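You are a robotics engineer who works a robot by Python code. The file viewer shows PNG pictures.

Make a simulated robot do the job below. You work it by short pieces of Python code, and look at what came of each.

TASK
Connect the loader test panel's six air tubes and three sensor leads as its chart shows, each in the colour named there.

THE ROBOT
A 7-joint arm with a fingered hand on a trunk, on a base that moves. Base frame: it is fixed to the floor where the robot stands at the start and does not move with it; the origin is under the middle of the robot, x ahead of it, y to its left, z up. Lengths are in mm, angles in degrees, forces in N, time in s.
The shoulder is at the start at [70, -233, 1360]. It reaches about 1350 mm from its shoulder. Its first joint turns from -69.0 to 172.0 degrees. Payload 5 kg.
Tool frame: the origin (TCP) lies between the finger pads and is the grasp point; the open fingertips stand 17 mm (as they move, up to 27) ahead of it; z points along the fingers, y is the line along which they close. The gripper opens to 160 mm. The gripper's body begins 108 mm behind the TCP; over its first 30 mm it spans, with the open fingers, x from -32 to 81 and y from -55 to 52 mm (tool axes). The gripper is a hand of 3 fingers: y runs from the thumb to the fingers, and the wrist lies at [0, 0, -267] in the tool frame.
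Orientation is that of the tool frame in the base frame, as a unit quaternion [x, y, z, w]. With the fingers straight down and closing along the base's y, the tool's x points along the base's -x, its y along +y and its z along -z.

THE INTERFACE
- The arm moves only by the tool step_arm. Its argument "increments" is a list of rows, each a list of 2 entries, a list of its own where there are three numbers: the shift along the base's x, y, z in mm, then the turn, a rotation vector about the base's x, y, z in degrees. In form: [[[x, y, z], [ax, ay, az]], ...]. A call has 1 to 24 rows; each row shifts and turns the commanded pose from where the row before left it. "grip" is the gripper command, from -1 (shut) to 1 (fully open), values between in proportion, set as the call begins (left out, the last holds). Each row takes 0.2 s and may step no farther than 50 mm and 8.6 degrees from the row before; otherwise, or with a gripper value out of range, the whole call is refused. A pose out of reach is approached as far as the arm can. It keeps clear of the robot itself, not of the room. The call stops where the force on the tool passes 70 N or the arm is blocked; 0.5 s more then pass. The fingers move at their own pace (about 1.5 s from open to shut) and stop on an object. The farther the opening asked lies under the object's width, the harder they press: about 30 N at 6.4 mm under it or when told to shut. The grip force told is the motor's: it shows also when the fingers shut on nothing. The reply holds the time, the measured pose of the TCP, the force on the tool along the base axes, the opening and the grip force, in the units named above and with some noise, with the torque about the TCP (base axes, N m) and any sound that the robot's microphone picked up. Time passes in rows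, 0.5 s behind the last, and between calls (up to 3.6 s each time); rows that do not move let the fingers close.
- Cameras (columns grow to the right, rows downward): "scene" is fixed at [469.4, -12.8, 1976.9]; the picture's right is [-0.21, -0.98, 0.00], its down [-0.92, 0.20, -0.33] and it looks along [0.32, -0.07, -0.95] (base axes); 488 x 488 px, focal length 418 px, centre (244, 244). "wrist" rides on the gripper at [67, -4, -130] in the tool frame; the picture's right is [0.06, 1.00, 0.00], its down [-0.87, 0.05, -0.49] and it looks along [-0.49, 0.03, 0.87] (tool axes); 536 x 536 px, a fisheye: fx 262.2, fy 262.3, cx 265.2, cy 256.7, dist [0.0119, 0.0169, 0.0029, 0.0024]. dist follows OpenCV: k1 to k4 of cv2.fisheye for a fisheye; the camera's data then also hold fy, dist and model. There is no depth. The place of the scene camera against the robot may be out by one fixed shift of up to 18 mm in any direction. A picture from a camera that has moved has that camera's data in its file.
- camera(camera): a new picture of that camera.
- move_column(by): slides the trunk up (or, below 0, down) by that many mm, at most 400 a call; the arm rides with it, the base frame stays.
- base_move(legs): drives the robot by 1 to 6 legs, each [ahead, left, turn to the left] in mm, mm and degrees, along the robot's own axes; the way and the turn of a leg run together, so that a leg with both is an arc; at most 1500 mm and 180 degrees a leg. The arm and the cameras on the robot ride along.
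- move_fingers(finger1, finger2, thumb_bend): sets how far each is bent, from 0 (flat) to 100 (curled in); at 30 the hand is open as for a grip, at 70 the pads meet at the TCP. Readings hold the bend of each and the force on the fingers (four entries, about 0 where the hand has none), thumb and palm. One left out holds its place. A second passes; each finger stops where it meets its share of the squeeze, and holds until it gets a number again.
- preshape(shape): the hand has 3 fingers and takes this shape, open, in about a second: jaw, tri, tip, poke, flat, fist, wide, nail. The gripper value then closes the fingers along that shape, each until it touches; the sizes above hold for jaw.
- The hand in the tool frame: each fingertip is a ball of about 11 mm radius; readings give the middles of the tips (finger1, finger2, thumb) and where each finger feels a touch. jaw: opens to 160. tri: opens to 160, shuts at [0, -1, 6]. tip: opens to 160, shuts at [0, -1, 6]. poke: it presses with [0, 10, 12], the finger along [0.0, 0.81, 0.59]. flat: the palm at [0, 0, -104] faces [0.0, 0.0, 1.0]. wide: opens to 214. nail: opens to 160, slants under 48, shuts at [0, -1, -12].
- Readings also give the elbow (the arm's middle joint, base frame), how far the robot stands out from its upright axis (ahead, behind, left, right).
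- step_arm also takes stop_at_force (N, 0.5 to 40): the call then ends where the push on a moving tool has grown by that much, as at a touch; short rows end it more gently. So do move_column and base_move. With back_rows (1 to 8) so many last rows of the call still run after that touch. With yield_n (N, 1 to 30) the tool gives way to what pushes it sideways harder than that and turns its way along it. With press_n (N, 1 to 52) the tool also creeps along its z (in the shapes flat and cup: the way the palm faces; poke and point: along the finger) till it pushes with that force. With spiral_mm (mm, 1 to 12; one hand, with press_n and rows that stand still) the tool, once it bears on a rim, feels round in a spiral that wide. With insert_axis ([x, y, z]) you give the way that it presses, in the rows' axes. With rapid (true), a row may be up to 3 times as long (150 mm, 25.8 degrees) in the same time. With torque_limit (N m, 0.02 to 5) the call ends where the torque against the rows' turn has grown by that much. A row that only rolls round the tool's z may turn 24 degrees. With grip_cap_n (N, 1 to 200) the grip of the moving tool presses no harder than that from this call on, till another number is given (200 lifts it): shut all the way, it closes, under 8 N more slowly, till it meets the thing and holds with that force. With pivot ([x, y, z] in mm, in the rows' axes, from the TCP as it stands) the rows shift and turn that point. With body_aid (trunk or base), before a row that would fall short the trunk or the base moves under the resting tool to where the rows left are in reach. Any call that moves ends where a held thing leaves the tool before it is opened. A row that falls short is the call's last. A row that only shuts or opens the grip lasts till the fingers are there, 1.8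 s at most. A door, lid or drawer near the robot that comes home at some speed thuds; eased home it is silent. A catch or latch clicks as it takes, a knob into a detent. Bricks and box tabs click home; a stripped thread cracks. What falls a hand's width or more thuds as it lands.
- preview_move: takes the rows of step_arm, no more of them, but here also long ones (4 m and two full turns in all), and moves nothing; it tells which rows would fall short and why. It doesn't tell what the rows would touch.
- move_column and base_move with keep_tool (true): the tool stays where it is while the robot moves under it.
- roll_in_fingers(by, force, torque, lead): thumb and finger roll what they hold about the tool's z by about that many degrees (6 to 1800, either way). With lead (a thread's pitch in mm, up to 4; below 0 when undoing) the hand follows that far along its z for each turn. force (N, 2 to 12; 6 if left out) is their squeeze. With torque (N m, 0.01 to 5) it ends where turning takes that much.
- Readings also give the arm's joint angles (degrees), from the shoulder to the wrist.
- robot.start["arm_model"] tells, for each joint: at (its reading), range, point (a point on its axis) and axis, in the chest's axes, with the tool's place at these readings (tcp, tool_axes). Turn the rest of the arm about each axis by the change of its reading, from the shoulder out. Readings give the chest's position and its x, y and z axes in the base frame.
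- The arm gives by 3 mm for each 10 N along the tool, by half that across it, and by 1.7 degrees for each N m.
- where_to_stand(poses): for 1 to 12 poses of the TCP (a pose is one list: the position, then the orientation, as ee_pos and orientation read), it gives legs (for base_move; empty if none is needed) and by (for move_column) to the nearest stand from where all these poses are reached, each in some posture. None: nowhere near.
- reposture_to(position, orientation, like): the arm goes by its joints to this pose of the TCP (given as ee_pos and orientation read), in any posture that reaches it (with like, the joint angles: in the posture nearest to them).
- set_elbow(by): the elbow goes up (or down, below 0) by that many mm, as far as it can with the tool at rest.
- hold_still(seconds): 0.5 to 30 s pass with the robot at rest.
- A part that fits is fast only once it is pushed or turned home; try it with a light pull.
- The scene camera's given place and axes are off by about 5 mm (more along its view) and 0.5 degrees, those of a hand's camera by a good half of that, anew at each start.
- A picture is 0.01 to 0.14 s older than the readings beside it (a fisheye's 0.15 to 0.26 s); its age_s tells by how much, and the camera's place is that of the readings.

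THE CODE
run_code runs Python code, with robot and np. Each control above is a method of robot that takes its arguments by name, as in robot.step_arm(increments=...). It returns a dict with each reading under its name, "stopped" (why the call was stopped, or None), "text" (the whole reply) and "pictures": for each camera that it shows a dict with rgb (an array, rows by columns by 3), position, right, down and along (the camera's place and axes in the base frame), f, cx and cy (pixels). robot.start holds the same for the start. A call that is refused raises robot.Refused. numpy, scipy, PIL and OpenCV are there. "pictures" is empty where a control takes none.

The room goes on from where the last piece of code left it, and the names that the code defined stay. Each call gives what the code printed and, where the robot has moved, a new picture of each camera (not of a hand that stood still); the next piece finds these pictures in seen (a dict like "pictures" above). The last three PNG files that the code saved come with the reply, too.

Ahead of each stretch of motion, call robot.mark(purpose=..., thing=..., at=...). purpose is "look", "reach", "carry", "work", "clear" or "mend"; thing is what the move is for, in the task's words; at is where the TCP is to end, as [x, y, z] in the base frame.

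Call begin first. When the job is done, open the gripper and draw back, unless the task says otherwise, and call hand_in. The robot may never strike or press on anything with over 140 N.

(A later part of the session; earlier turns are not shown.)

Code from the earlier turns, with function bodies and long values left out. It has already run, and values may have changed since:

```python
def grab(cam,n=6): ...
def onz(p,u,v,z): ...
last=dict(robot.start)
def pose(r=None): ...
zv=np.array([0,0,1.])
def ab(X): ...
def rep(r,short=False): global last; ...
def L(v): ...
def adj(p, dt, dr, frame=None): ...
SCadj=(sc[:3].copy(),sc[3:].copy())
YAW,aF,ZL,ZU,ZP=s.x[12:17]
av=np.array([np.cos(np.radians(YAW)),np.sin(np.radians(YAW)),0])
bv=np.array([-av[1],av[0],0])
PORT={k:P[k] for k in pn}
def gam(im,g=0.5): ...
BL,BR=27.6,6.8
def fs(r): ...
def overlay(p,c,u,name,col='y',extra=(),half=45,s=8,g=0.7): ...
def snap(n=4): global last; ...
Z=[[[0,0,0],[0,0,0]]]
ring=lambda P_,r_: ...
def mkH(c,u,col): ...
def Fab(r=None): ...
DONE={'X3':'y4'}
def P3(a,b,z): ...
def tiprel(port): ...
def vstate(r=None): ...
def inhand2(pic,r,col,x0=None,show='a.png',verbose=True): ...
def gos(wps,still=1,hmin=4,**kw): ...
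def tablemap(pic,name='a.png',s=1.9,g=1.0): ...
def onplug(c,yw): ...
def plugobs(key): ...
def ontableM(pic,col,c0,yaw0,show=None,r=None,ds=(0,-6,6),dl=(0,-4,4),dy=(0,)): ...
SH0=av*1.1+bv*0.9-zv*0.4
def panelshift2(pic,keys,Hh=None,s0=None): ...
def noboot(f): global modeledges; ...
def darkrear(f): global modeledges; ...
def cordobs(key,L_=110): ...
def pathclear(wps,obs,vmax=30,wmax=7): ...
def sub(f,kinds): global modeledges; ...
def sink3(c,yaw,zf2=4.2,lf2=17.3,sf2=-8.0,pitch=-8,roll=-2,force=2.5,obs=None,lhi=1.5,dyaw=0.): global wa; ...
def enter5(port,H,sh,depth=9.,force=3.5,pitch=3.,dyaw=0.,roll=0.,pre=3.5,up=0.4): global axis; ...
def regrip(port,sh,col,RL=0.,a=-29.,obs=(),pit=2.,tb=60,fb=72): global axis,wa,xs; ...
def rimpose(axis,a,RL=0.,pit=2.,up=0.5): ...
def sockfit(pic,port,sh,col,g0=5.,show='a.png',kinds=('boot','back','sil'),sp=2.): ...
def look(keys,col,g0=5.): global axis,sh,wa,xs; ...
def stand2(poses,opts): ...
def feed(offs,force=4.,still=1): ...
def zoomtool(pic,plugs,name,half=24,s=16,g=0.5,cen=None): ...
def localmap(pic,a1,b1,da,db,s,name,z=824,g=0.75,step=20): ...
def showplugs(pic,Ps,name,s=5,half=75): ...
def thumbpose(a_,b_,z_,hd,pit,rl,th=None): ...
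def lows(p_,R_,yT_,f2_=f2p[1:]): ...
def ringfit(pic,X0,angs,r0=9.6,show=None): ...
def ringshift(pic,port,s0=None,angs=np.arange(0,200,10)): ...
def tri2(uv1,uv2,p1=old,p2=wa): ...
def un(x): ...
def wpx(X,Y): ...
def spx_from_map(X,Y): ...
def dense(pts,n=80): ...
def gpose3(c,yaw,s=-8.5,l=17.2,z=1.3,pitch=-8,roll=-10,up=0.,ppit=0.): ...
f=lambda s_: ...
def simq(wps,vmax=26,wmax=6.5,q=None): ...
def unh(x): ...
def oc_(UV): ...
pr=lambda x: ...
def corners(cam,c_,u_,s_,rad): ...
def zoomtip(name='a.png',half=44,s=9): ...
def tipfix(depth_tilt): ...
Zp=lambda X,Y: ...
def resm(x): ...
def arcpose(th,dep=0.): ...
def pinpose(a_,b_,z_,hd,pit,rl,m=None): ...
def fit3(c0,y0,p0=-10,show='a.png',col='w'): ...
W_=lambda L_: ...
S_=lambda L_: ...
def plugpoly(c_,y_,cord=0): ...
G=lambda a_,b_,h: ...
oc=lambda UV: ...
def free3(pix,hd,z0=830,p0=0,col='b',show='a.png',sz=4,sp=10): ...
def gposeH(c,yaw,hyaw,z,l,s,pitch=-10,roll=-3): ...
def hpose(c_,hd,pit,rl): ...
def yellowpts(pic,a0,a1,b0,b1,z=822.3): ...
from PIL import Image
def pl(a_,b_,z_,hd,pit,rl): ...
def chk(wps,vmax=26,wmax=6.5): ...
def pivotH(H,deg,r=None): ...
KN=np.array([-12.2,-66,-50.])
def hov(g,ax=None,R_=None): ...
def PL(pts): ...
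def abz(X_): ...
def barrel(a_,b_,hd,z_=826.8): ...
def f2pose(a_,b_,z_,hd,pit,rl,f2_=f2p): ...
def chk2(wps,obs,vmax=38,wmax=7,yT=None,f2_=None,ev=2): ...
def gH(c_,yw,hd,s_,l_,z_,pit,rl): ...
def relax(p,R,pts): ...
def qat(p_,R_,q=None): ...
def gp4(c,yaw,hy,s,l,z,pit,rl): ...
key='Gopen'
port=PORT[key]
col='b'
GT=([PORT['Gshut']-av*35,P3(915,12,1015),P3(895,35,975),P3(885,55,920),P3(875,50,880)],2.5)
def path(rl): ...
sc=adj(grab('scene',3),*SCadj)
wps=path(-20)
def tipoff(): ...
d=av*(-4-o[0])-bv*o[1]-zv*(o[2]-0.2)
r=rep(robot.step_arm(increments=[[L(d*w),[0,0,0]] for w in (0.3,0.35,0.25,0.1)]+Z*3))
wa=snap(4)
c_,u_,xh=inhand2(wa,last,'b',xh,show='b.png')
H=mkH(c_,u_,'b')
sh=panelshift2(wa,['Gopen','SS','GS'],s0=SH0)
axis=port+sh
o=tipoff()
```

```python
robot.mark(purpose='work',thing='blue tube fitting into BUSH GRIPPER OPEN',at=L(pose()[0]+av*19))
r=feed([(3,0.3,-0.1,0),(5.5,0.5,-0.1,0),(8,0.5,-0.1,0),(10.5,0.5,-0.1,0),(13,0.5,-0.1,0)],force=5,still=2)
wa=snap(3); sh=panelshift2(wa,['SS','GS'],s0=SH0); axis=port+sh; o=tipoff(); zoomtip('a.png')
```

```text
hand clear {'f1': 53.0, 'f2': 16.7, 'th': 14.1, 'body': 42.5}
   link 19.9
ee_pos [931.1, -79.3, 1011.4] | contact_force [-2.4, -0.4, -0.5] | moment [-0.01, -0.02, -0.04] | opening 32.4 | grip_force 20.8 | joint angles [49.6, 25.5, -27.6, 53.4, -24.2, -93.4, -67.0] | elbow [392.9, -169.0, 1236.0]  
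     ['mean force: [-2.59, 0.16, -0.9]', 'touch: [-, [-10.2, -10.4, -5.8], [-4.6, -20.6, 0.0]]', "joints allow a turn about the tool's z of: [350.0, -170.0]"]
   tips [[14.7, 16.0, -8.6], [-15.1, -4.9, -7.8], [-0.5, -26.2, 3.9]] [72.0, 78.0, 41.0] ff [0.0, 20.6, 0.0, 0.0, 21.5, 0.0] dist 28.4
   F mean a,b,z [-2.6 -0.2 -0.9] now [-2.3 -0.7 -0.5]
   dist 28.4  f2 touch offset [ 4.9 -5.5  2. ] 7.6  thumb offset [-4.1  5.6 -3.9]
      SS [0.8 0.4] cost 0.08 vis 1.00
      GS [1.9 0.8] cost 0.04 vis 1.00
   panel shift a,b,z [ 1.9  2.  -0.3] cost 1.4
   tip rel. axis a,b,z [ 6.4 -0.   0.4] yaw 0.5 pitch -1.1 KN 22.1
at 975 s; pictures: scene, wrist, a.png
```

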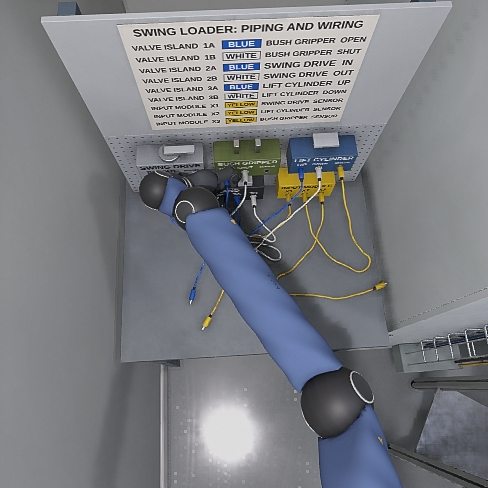

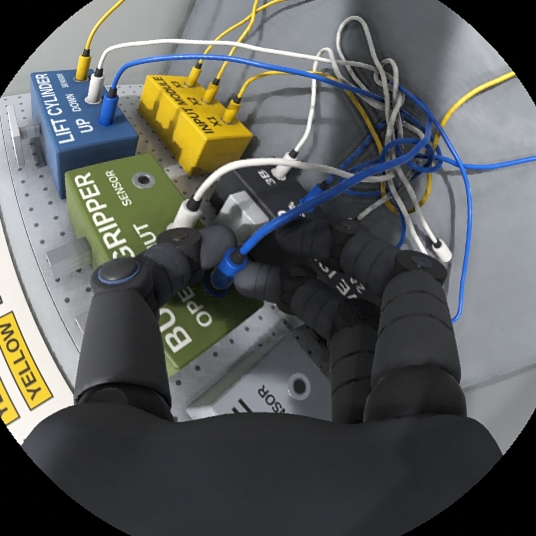

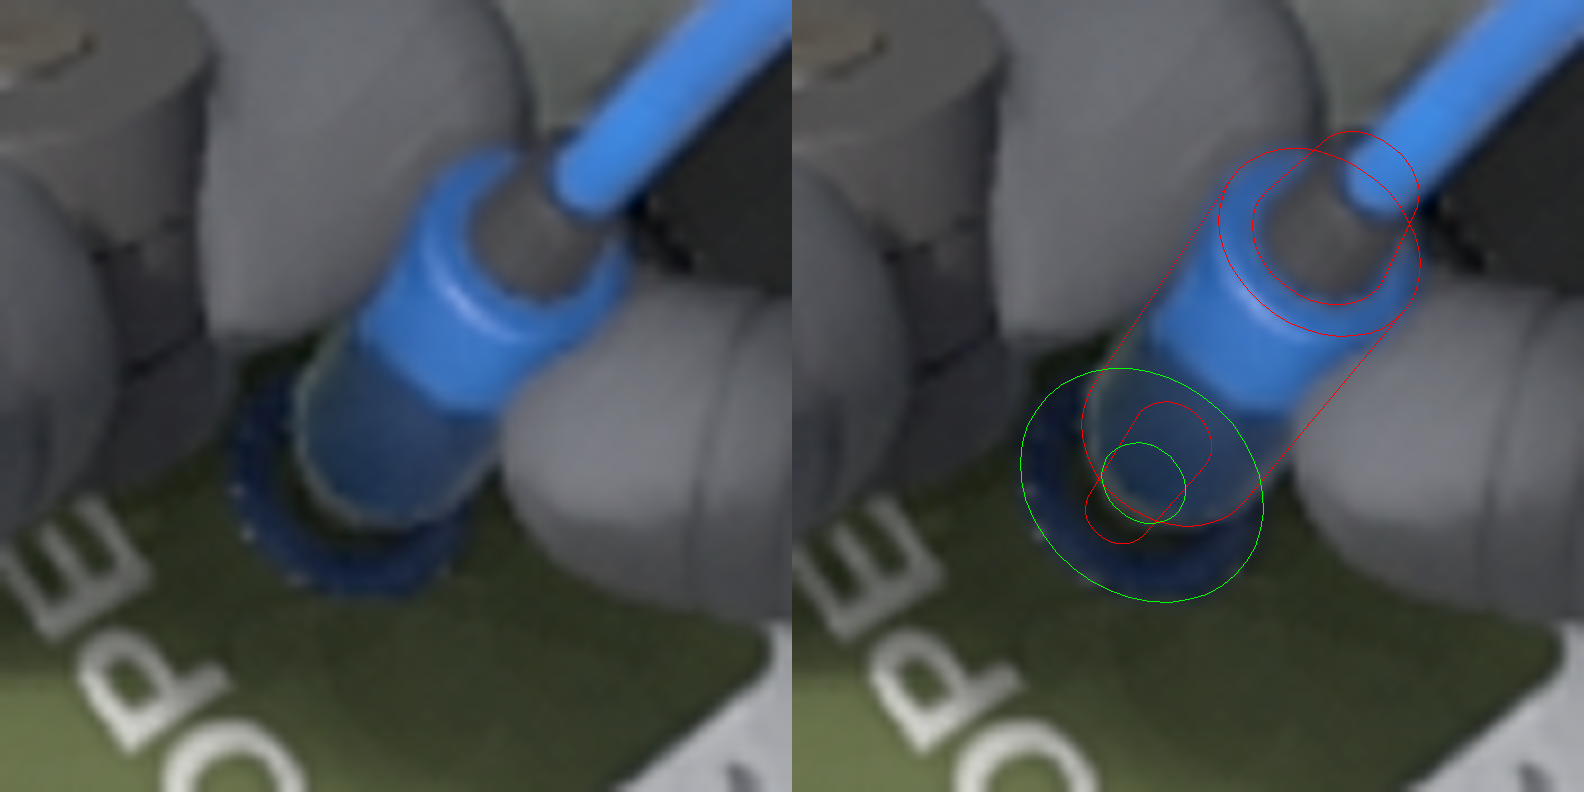

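```python
r=feed([(13*t,-1.2*t*t,0.8*t*t,0) for t in np.linspace(1/7,1,7)],force=19,still=2)
print([l for l in r['text'].split('\n') if 'heard' in l])
wa=snap(3); sh=panelshift2(wa,['SS','GS'],s0=SH0); axis=port+sh; o=tipoff(); tiprel(axis); zoomtip('a.png')
```

```text
hand clear {'f1': 39.9, 'f2': 3.7, 'th': 1.3, 'body': 30.7}
   link 7.1
ee_pos [940.9, -84.1, 1011.6] | contact_force [-14.7, 0.7, -3.4] | moment [-0.02, -0.15, -0.09] | opening 31.0 | grip_force 23.1 | joint angles [51.1, 25.4, -28.9, 50.6, -23.9, -91.7, -67.2] | elbow [400.1, -164.9, 1245.3]  
     ['mean force: [-14.63, 1.55, -2.97]', 'touch: [-, [-10.6, -10.1, -6.3], [-5.0, -19.6, -0.2]]', "joints allow a turn about the tool's z of: [360.0, -160.0]", 'heard: snap']
   tips [[14.7, 16.0, -8.6], [-15.3, -4.4, -7.8], [0.0, -24.6, 3.9]] [72.0, 78.0, 41.0] ff [0.0, 23.0, 0.1, 0.0, 23.3, 0.0] dist 27.9
   F mean a,b,z [-14.7  -0.6  -3. ] now [-14.6  -1.5  -3.4]
   dist 27.9  f2 touch offset [ 4.7 -5.7  1.5] 7.5  thumb offset [-5.   5.  -4.1]
['heard: snap']
      SS [-0.2  0.4] cost 0.01 vis 1.00
      GS [-0.1  0.8] cost 0.05 vis 1.00
   panel shift a,b,z [1.1 0.7 0.1] cost 1.0
   tip rel. axis a,b,z [16.8 -0.9  0. ] yaw 0.5 pitch -1.0 KN 11.8
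    f2 [-20.1  13.5  -3.1] th [-19.8 -14.3  -0.2] touch-f2 [-21.    6.3  -0.9] touch-th [-19.3  -6.1   0.1]
at 977 s; pictures: scene, wrist, a.png
```

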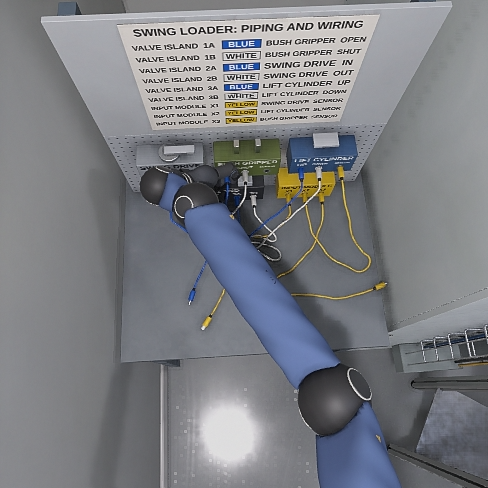

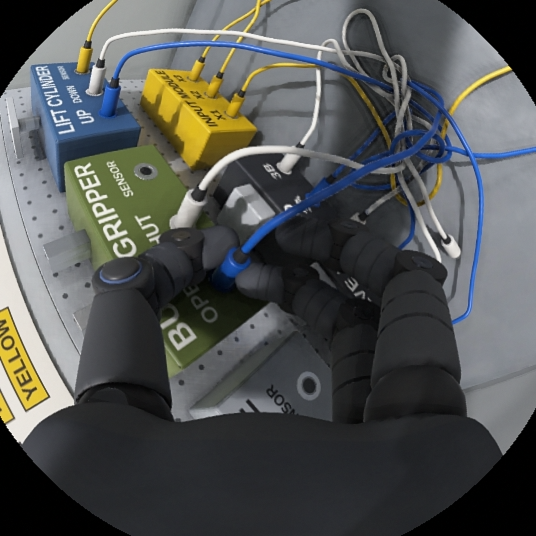

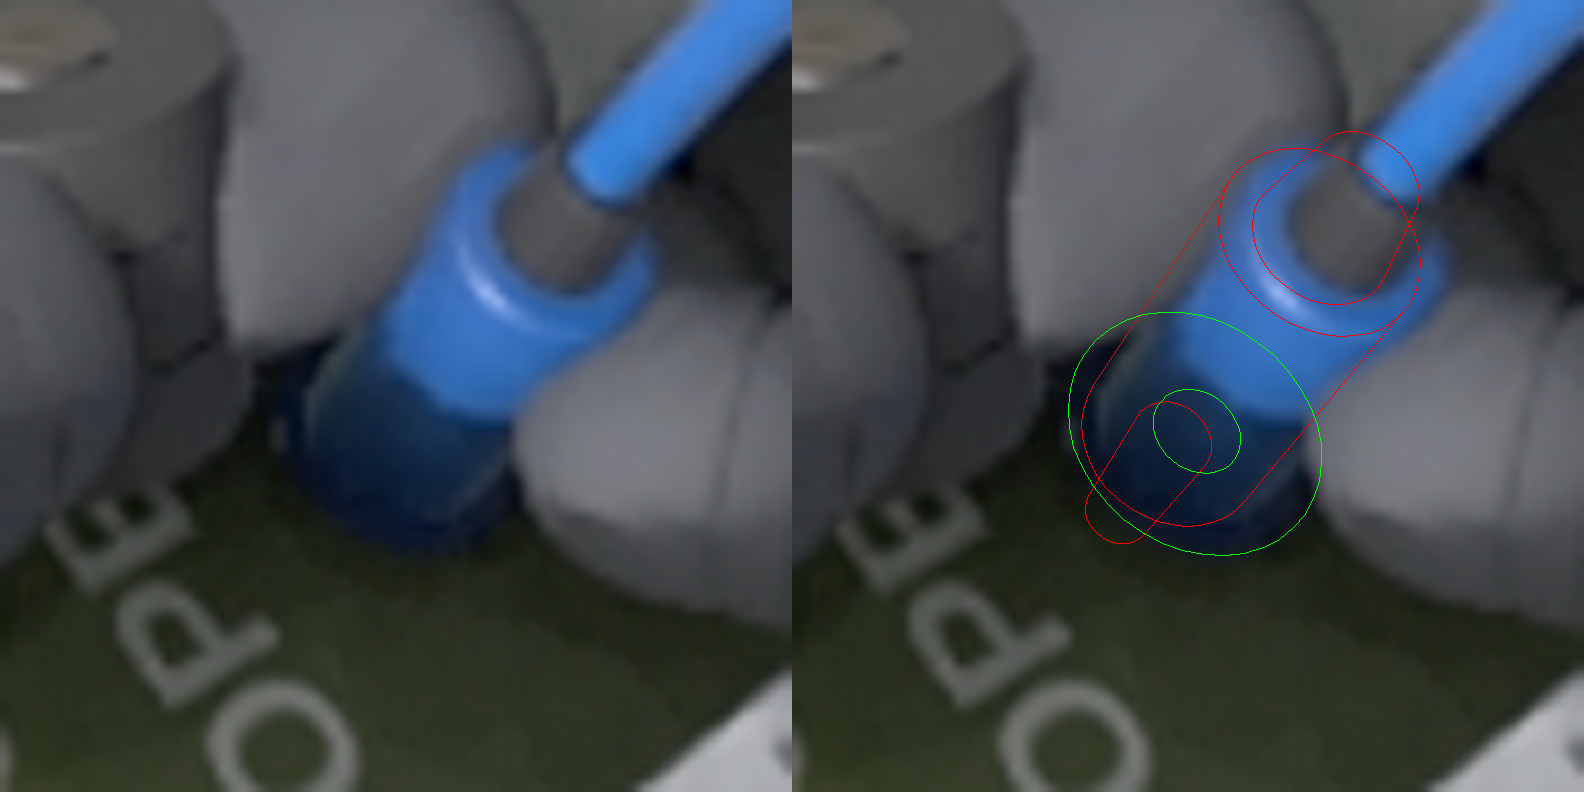

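```python
robot.mark(purpose='work',thing='blue tube fitting in BUSH GRIPPER OPEN: light pull test',at=L(pose()[0]-av*5))
r=rep(robot.step_arm(increments=[[L((-av*7.2+bv*0.8-zv*1.2)/4),[0,0,0]]]*4+Z*2)); fs(r); Fab(r); vstate()
wa=snap(3); tiprel(axis); overlay(wa,axis-av*(BL/2),av,'a.png',col,extra=[ring(axis,9.6)])
```

```text
ee_pos [939.7, -83.0, 1011.2] | contact_force [2.9, -1.2, -1.8] | moment [0.03, 0.05, 0.0] | opening 31.6 | grip_force 20.6 | joint angles [50.6, 25.4, -28.2, 51.7, -24.2, -92.3, -67.2] | elbow [395.7, -165.1, 1241.6]  
     ['mean force: [3.2, -1.38, -2.18]', 'touch: [-, [-10.7, -10.1, -6.1], [-4.9, -21.4, -0.8]]', "joints allow a turn about the tool's z of: [360.0, -170.0]"]
   tips [[14.7, 16.0, -8.6], [-15.5, -5.8, -8.2], [0.2, -26.1, 4.6]] [72.0, 78.0, 40.0] ff [0.0, 20.5, 0.0, 0.1, 21.5, 0.0] dist 28.7
   F mean a,b,z [ 3.4 -0.9 -2.2] now [ 3.  -0.8 -1.8]
   dist 28.7  f2 touch offset [ 4.8 -4.3  2.1] 6.8  thumb offset [-5.1  4.7 -5.4]
    f2 [-21.3  13.6  -3. ] th [-20.8 -15.1  -1. ] touch-f2 [-22.6   7.   -2.1] touch-th [-20.6  -6.4   0.5]
at 978 s; pictures: scene, wrist, a.png
```

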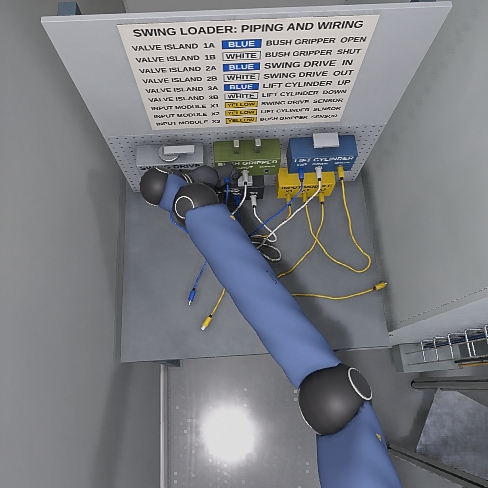

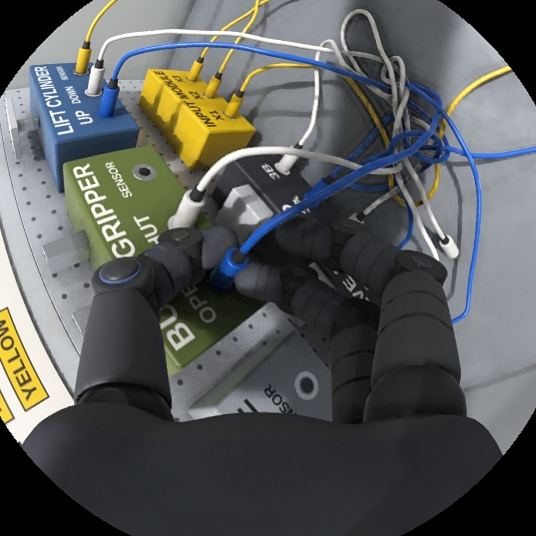

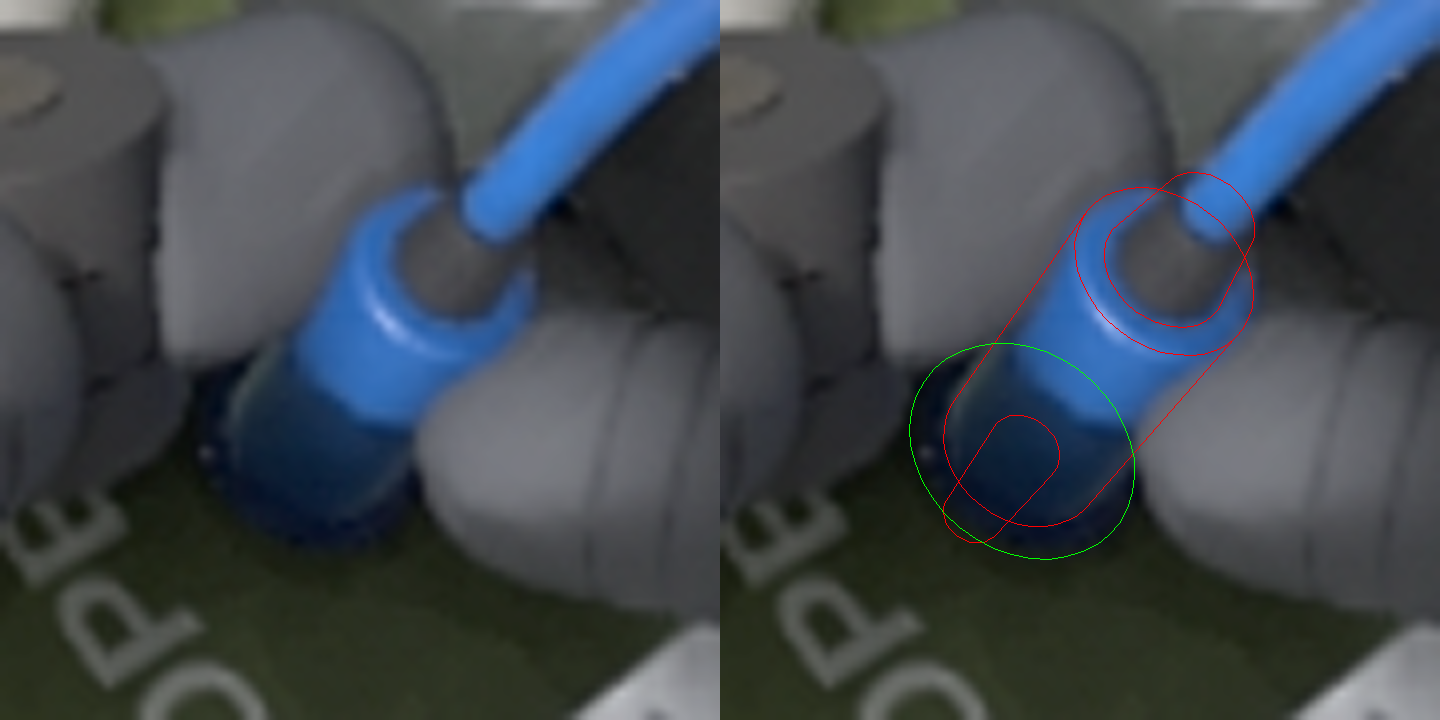

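```python
r=rep(robot.step_arm(increments=[[L(-av*1.3-zv*0.6),[0,0,0]]]+Z*2)); F=Fab(r)
if F[0]>4.5:
    robot.mark(purpose='clear',thing='blue tube fitting in BUSH GRIPPER OPEN',at=L(pose()[0]-av*30+zv*50))
    r=rep(robot.move_fingers(finger2=71)); fs(r); Fab(r); DONE[key]=col
wa=snap(3); tiprel(axis); overlay(wa,axis-av*(BL/2),av,'a.png',col,extra=[ring(axis,9.6)])
```

```text
ee_pos [939.5, -82.2, 1011.8] | contact_force [10.0, -0.5, -1.1] | moment [0.02, 0.13, 0.05] | opening 32.2 | grip_force 19.4 | joint angles [50.4, 25.5, -28.0, 52.0, -24.3, -92.5, -67.2] | elbow [397.0, -165.4, 1243.2]  
     ['mean force: [8.84, -1.06, -1.47]', 'touch: [-, [-11.2, -10.5, -6.4], [-5.1, -22.4, -0.9]]', "joints allow a turn about the tool's z of: [360.0, -170.0]"]
   F mean a,b,z [ 8.9  0.2 -1.5] now [10.   1.  -1.1]
ee_pos [935.6, -81.3, 1010.9] | contact_force [-1.9, -1.1, 0.0] | moment [0.0, -0.02, -0.02] | opening 33.2 | grip_force 0.6 | joint angles [50.3, 25.5, -28.1, 52.2, -24.2, -92.6, -67.0] | elbow [395.0, -166.6, 1243.9]  
     ['mean force: [1.85, -1.5, -0.11]', 'touch: [-, -, [-6.0, -19.6, -0.9]]']
   tips [[14.7, 16.0, -8.6], [-14.9, 9.2, 3.5], [-0.4, -26.8, 5.1]] [72.0, 71.0, 63.0] ff [0.0, 0.0, 0.0, 0.1, 1.6, 0.0] dist 38.8
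   F mean a,b,z [ 2.1 -1.2 -0.1] now [-1.7 -1.4  0. ]
    f2 [-28.3  17.2 -21.2] th [-24.2 -15.5  -0.7] touch-th [-24.9  -4.6  -0.2]
at 980 s; pictures: scene, wrist, a.png
```

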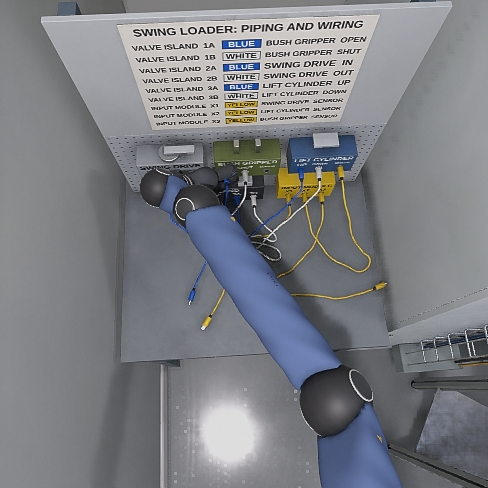

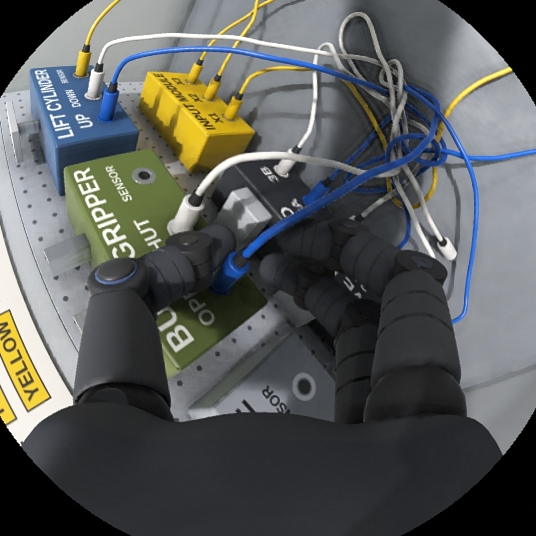

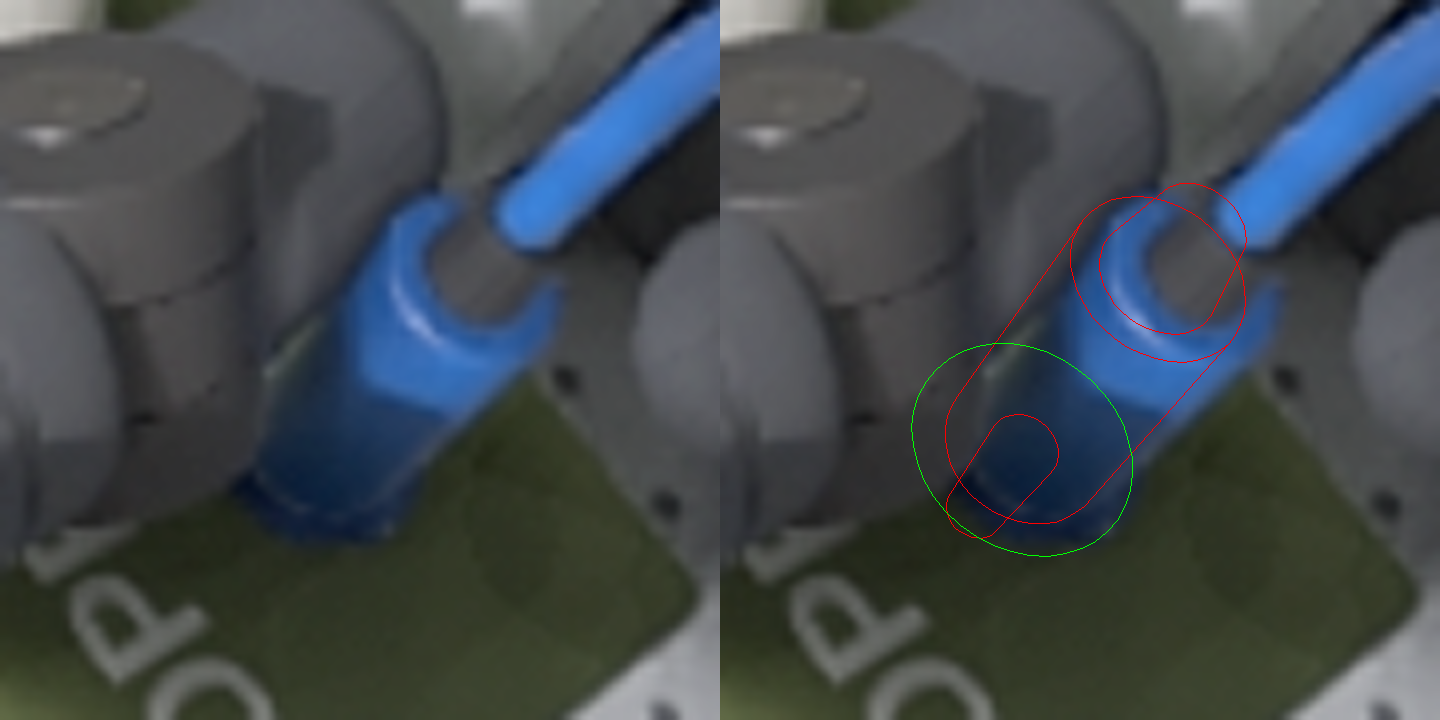

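```python
r=rep(robot.move_fingers(thumb_bend=59.5)); fs(r); Fab(r); tiprel(axis)
p,R=pose()
wps=[(p+bv*3+zv*9-av*1,R),(p+bv*12+zv*30-av*5,R),(p+bv*24+zv*52-av*28,R)]
obs=list(plugobs('Gshut'))+list(plugobs('Gopen'))
chk2(wps,obs,vmax=16,ev=1)
r=gos(wps,still=1,vmax=16); Fab(r)
wa=snap(3); Image.fromarray(gam(wa['rgb'],0.8)).resize((1072,1072),Image.LANCZOS).save('b.png')
sc=adj(grab('scene',4),*SCadj); tablemap(sc,'a.png')
```

```text
ee_pos [935.8, -80.9, 1010.8] | contact_force [0.4, -0.5, -0.3] | moment [0.04, 0.0, 0.0] | opening 40.4 | grip_force 0.1 | joint angles [50.3, 25.5, -28.1, 52.2, -24.3, -92.6, -67.1] | elbow [395.0, -166.6, 1243.9]  
     ['mean force: [-0.06, -0.08, 0.14]']
   tips [[14.7, 16.0, -8.6], [-14.7, 9.4, 4.7], [-0.2, -34.8, 4.9]] [72.0, 71.0, 59.0] ff [0.0, 0.0, 0.1, 0.1, 0.0, 0.0] dist 46.5
   F mean a,b,z [-0.  -0.1  0.1] now [ 0.5 -0.4 -0.3]
    f2 [-28.   17.2 -22.2] th [-20.9 -20.2   4.5]
0 [ 938.   57. 1011.] q [ 51.  25. -28.  51. -24. -92. -67.] hc 7.1 [5.6, 10.7, 1.9, 6.1]
1 [ 937.   59. 1016.] q [ 51.  25. -28.  51. -24. -92. -67.] hc 7.7 [7.7, 12.3, 2.2, 6.2]
2 [ 935.   63. 1028.] q [ 51.  25. -27.  52. -25. -93. -67.] hc 9.3 [16.6, 20.2, 7.1, 10.4]
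3 [ 933.   68. 1038.] q [ 51.  25. -27.  53. -25. -95. -68.] hc 11.4 [27.4, 30.5, 9.5, 11.6]
4 [ 929.   73. 1047.] q [ 51.  25. -26.  55. -25. -96. -68.] hc 15.6 [37.3, 40.1, 16.9, 17.9]
5 [ 921.   77. 1055.] q [ 50.  25. -25.  57. -26. -98. -68.] hc 23.4 [47.2, 49.0, 27.1, 26.2]
6 [ 914.   80. 1061.] q [ 49.  24. -24.  58. -26. -99. -68.] hc 31.2 [55.0, 55.5, 35.9, 33.7]
7 [ 910.   81. 1063.] q [  49.   24.  -24.   59.  -26. -100.  -68.] hc 35.1 [58.7, 58.7, 40.1, 37.5]
sim end q [  49.   24.  -24.   59.  -26. -100.  -68.] min margin 15 min clear 64 rows 7
   hand clear start 7 min 8 end 35
ee_pos [912.2, -54.3, 1063.5] | contact_force [0.2, -0.4, -0.3] | moment [0.01, -0.02, 0.0] | opening 39.8 | grip_force 0.1 | joint angles [48.6, 24.3, -23.5, 60.6, -26.2, -100.9, -67.4] | elbow [388.7, -163.3, 1227.3]  
     ["joints allow a turn about the tool's z of: [340.0, -160.0]"]
   F mean a,b,z [ 0.3 -0.4 -0.3] now [ 0.3 -0.4 -0.3]
at 983 s; pictures: scene, wrist, b.png, a.png
```

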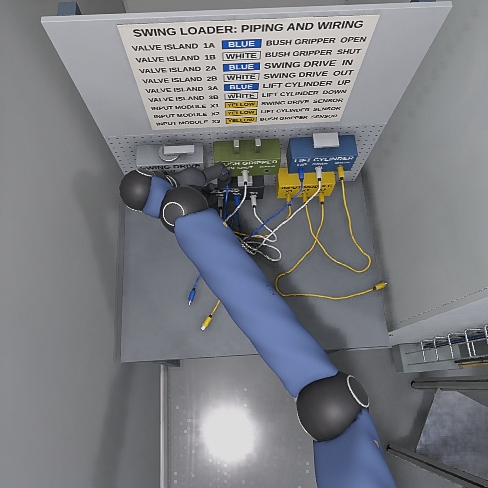

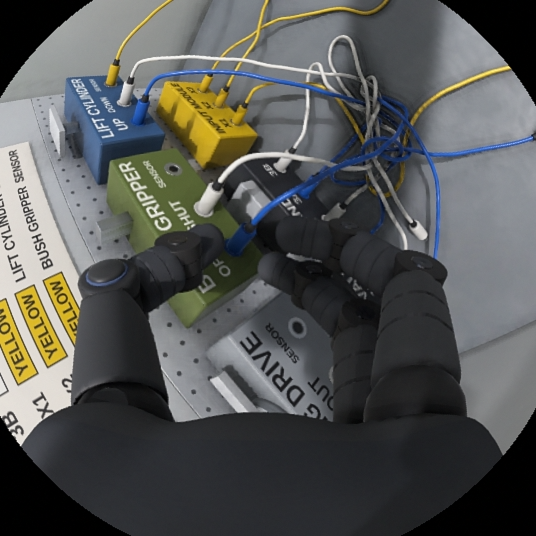

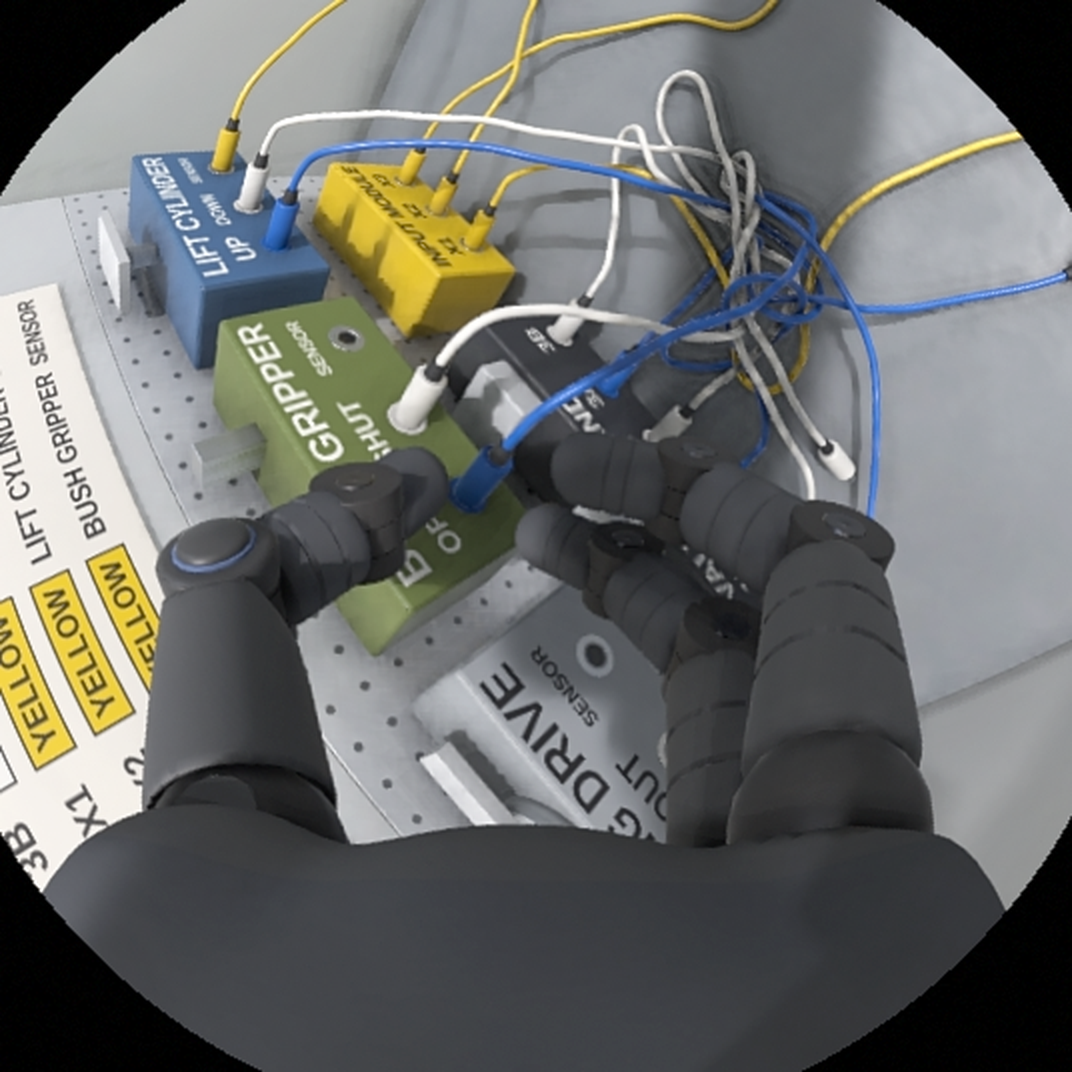

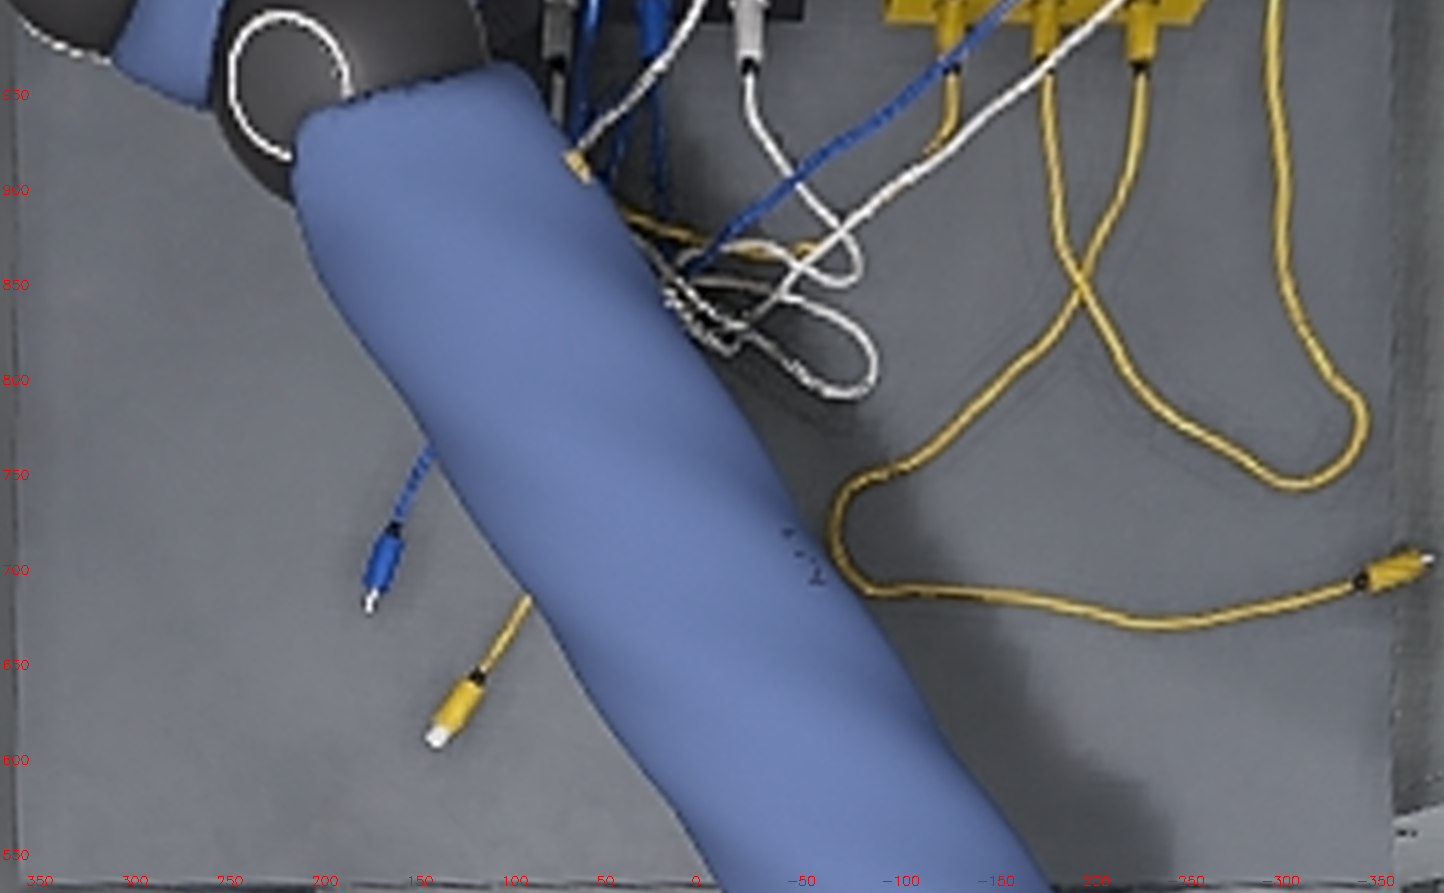

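```python
cy=onz(sc,206.5,322.5,827); print(np.round(ab(cy),1))
GO=([PORT['Gopen']-av*35,P3(905,55,1010),P3(865,62,965),P3(830,65,905),P3(825,30,865)],2.5)
B2=([PORT['1A']-av*35,P3(905,205,868),P3(850,110,858),P3(830,30,860)],2.5)
obs=[GO,B2,GT]
wps=[f2pose(850,125,1045,-25,3,-4),f2pose(775,135,985,-85,-3,20),f2pose(700,130,915,-150,-17,16),f2pose(640,112,866,-212,-15,-1)]
chk2(wps,obs,vmax=34,wmax=7,ev=3)
```

```text
[625.1 128.9]
0 [ 910.   82. 1062.] q [  49.   24.  -24.   59.  -26. -100.  -68.] hc 34.7 [37.5, 176.0, 59.8]
3 [ 863.  109. 1051.] q [  45.   21.  -18.   64.  -19. -106.  -60.] hc 85.2 [51.7, 171.2, 76.1]
6 [ 826.  127. 1035.] q [  42.   18.  -14.   68.  -10. -109.  -50.] hc 84.3 [72.9, 158.9, 97.3]
9 [ 802.  138. 1017.] q [  40.   17.  -14.   70.   -1. -110.  -37.] hc 84.4 [85.7, 147.3, 117.8]
12 [784. 145. 996.] q [  38.   17.  -14.   71.    9. -109.  -24.] hc 91.2 [90.5, 135.7, 124.7]
15 [765. 147. 976.] q [  35.   16.  -14.   73.   18. -108.  -12.] hc 103.7 [94.4, 126.9, 131.5]
18 [747. 146. 956.] q [  34.   15.  -14.   73.   27. -109.   -1.] hc 116.3 [94.7, 122.2, 130.3]
21 [729. 145. 934.] q [  33.   14.  -12.   73.   36. -110.   11.] hc 126.3 [86.1, 116.3, 122.8]
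24 [710. 142. 915.] q [  31.   13.  -11.   74.   45. -110.   21.] hc 144.9 [77.1, 109.3, 116.7]
27 [692. 137. 897.] q [  28.   12.   -7.   75.   53. -110.   30.] hc 167.2 [76.2, 107.7, 126.1]
30 [674. 126. 881.] q [  26.   10.   -2.   78.   62. -108.   38.] hc 171.9 [102.6, 118.6, 151.5]
33 [657. 113. 867.] q [  23.    7.    3.   81.   71. -106.   44.] hc 185.2 [123.7, 144.8, 164.4]
34 [655. 112. 866.] q [  23.    7.    4.   81.   72. -106.   45.] hc 187.4 [124.5, 148.8, 165.7]
at 983 s; pictures: none, as the robot has not moved
```

```python
wps[-1]=f2pose(628,108,858,-213,-10,-2)
robot.mark(purpose='reach',thing='free end of the yellow lead from X1',at=L(P3(630,120,831)))
r=gos(wps,still=1,vmax=34,wmax=7)
r=rep(robot.move_fingers(finger2=75.2)); fs(r)
wa=snap(4)
cy,yy=ontableM(wa,'y',P3(626,127,827),YAW+147,show='a.png',r=last); onplug(cy,yy)
Image.fromarray(gam(wa['rgb'],0.8)).resize((1072,1072),Image.LANCZOS).save('b.png')
```

```text
sim end q [  22.    6.    7.   80.   72. -109.   44.] min margin 4 min clear 79 rows 34
   hand clear start 35 min 46 end 195
ee_pos [721.4, 36.4, 915.6] | contact_force [0.8, -0.6, 0.2] | moment [-0.02, 0.01, 0.0] | opening 39.8 | grip_force 0.0 | joint angles [30.4, 13.7, -11.2, 74.9, 46.1, -110.4, 21.8] | elbow [259.8, -119.2, 1094.6]  
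     ["joints allow a turn about the tool's z of: [160.0, -270.0]"]
ee_pos [650.7, 11.7, 857.9] | contact_force [0.6, -0.9, 0.3] | moment [0.01, 0.03, -0.01] | opening 39.8 | grip_force 0.1 | joint angles [21.6, 4.9, 9.0, 82.3, 64.8, -108.1, 49.3] | elbow [167.1, -74.8, 1038.4]  
     ["joints allow a turn about the tool's z of: [130.0, -320.0]"]
ee_pos [651.5, 12.4, 858.1] | contact_force [-0.4, 0.0, -1.0] | moment [0.0, 0.0, 0.0] | opening 39.7 | grip_force 0.1 | joint angles [21.6, 4.9, 9.0, 82.3, 64.8, -108.1, 49.3] | elbow [165.0, -75.6, 1038.4]  
     ['mean force: [0.02, 0.03, -0.13]']
   tips [[14.7, 16.0, -8.6], [-14.4, 0.2, -0.7], [-0.2, -34.4, 4.9]] [72.0, 75.0, 59.0] ff [0.0, 0.0, 0.0, 0.0, 0.1, 0.1] dist 37.8
ontableM a,b 627.1 128.3 heading 146.3 pitch -2.7 {'boot': 17, 'front': 17, 'back': 4, 'sil': 26} rms 0.30
   f2 s,l,z [-12.3  17.7  31.4]  th [ -5.8 -19.3  35.8]  hand yaw off 1.0
at 992 s; pictures: scene, wrist, a.png, b.png
```

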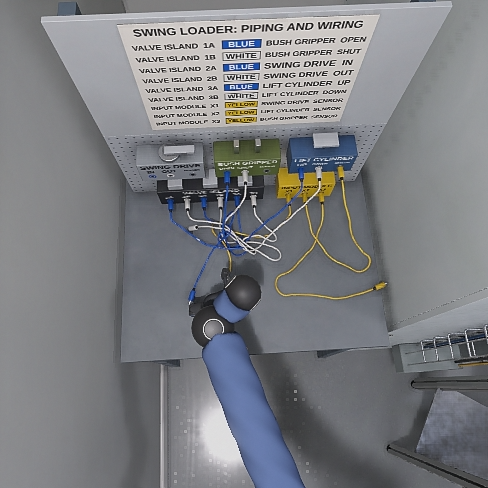

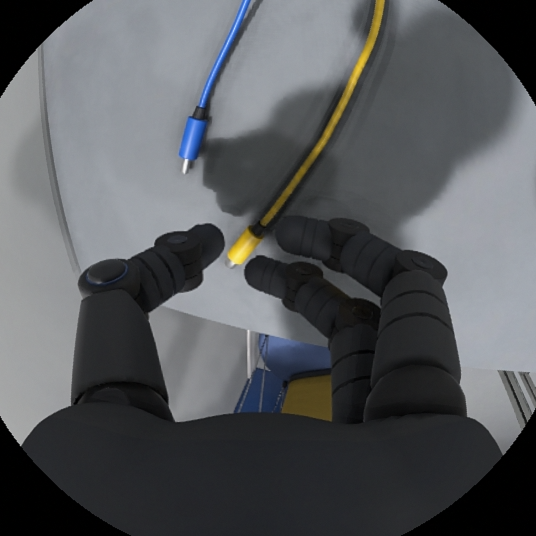

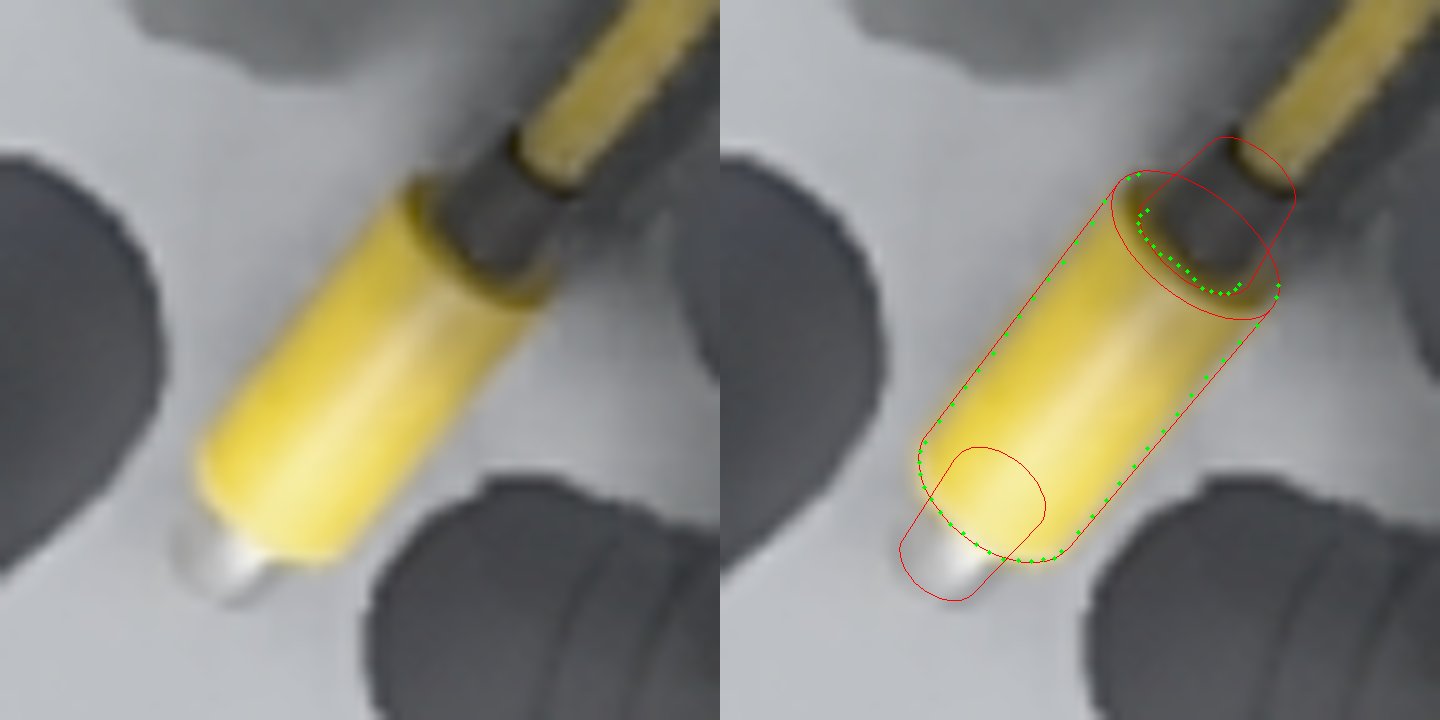

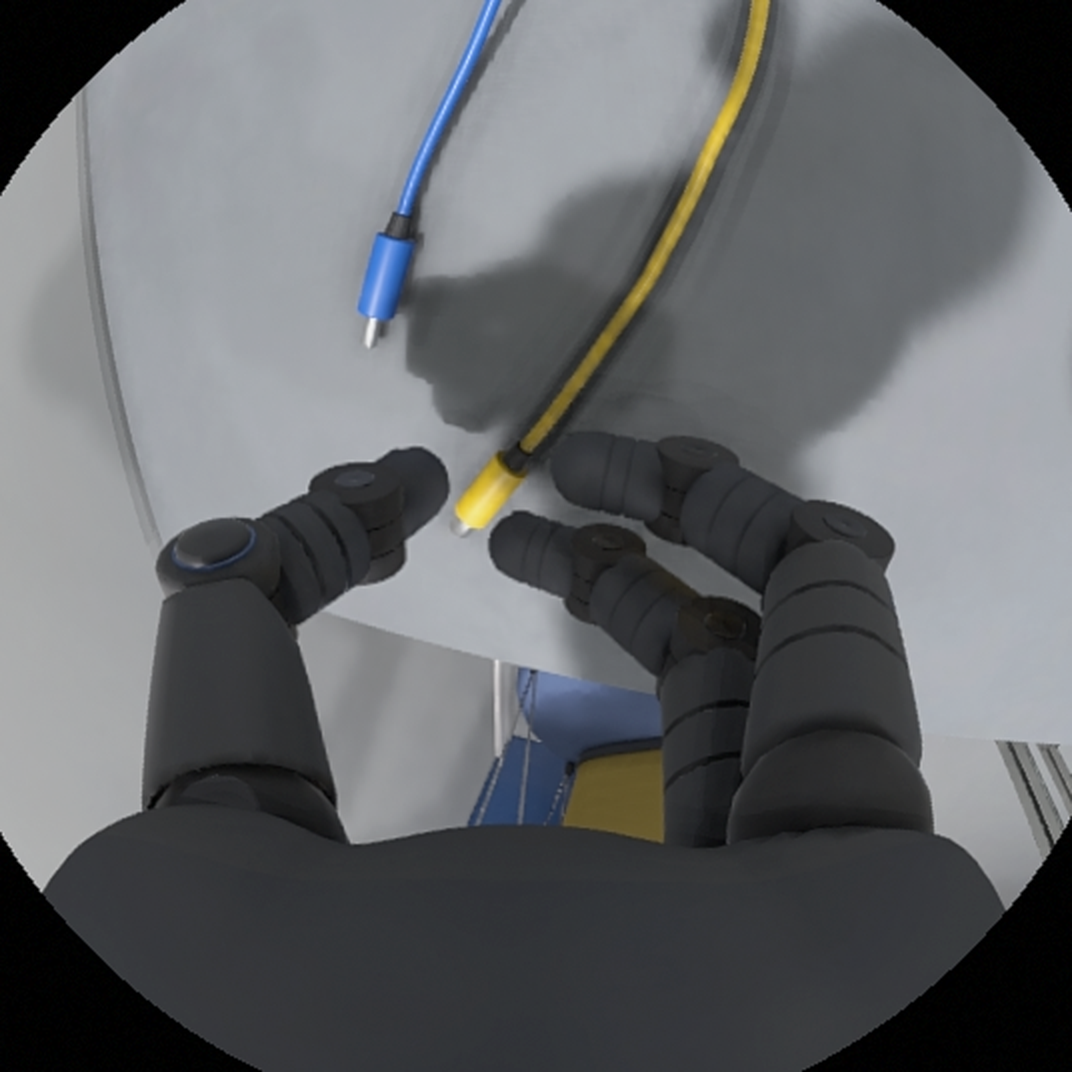

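```python
wps=[gp4(cy,yy,yy,-8,18.2,843,-7.5,-2),gp4(cy,yy,yy,-7,17.8,834,-7,-2),gp4(cy,yy,yy,-6.8,17.4,830.6,-7,-2)]
print(lows(*wps[-1],-34.4),lows(*wps[-1],-26))
r=gos(wps,still=3,vmax=7,wmax=4,stop_at_force=2.5); fs(r); Fab(r)
wa=snap(4); cy2,yy2=ontableM(wa,'y',cy,yy,show='a.png',r=last,ds=(0,),dl=(0,)); onplug(cy2,yy2); print(lows(*pose(),last['fingertips'][2][1],last['fingertips'][1][1:]))
```

```text
{'f1': 1.2, 'f2': 0.6, 'th': 3.3} {'f1': 1.2, 'f2': 0.6, 'th': 0.7}
sim end q [  23.    2.   15.   77.   65. -105.   45.] min margin 8 min clear 168 rows 7
   hand clear start 196 min 195 end 195
ee_pos [646.8, 14.9, 828.2] | contact_force [0.1, -0.7, 1.2] | moment [-0.03, 0.0, 0.0] | opening 39.7 | grip_force 0.3 | joint angles [22.7, 2.1, 13.7, 78.4, 64.7, -105.8, 46.5] | elbow [165.7, -48.7, 1040.3]  
     ['mean force: [0.18, 0.16, 0.67]', 'touch: [-, [-15.4, 3.0, 9.3], -]', "joints allow a turn about the tool's z of: [130.0, -320.0]"]
   tips [[14.7, 16.0, -8.6], [-14.4, 0.2, -0.7], [-0.2, -34.4, 4.9]] [72.0, 75.0, 59.0] ff [0.0, 0.7, 0.0, 0.1, 0.0, 0.1] dist 37.8
   F mean a,b,z [0.2 0.2 0.7] now [ 0.2 -0.7  1.2]
ontableM a,b 628.0 128.9 heading 146.3 pitch -1.7 {'boot': 17, 'front': 17, 'back': 3, 'sil': 26} rms 0.35
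   f2 s,l,z [-7.5 18.4  2.4]  th [ -1.9 -18.7   7.1]  hand yaw off -0.2
{'f1': 1.1, 'f2': -0.6, 'th': 3.0}
at 994 s; pictures: scene, wrist, a.png
```

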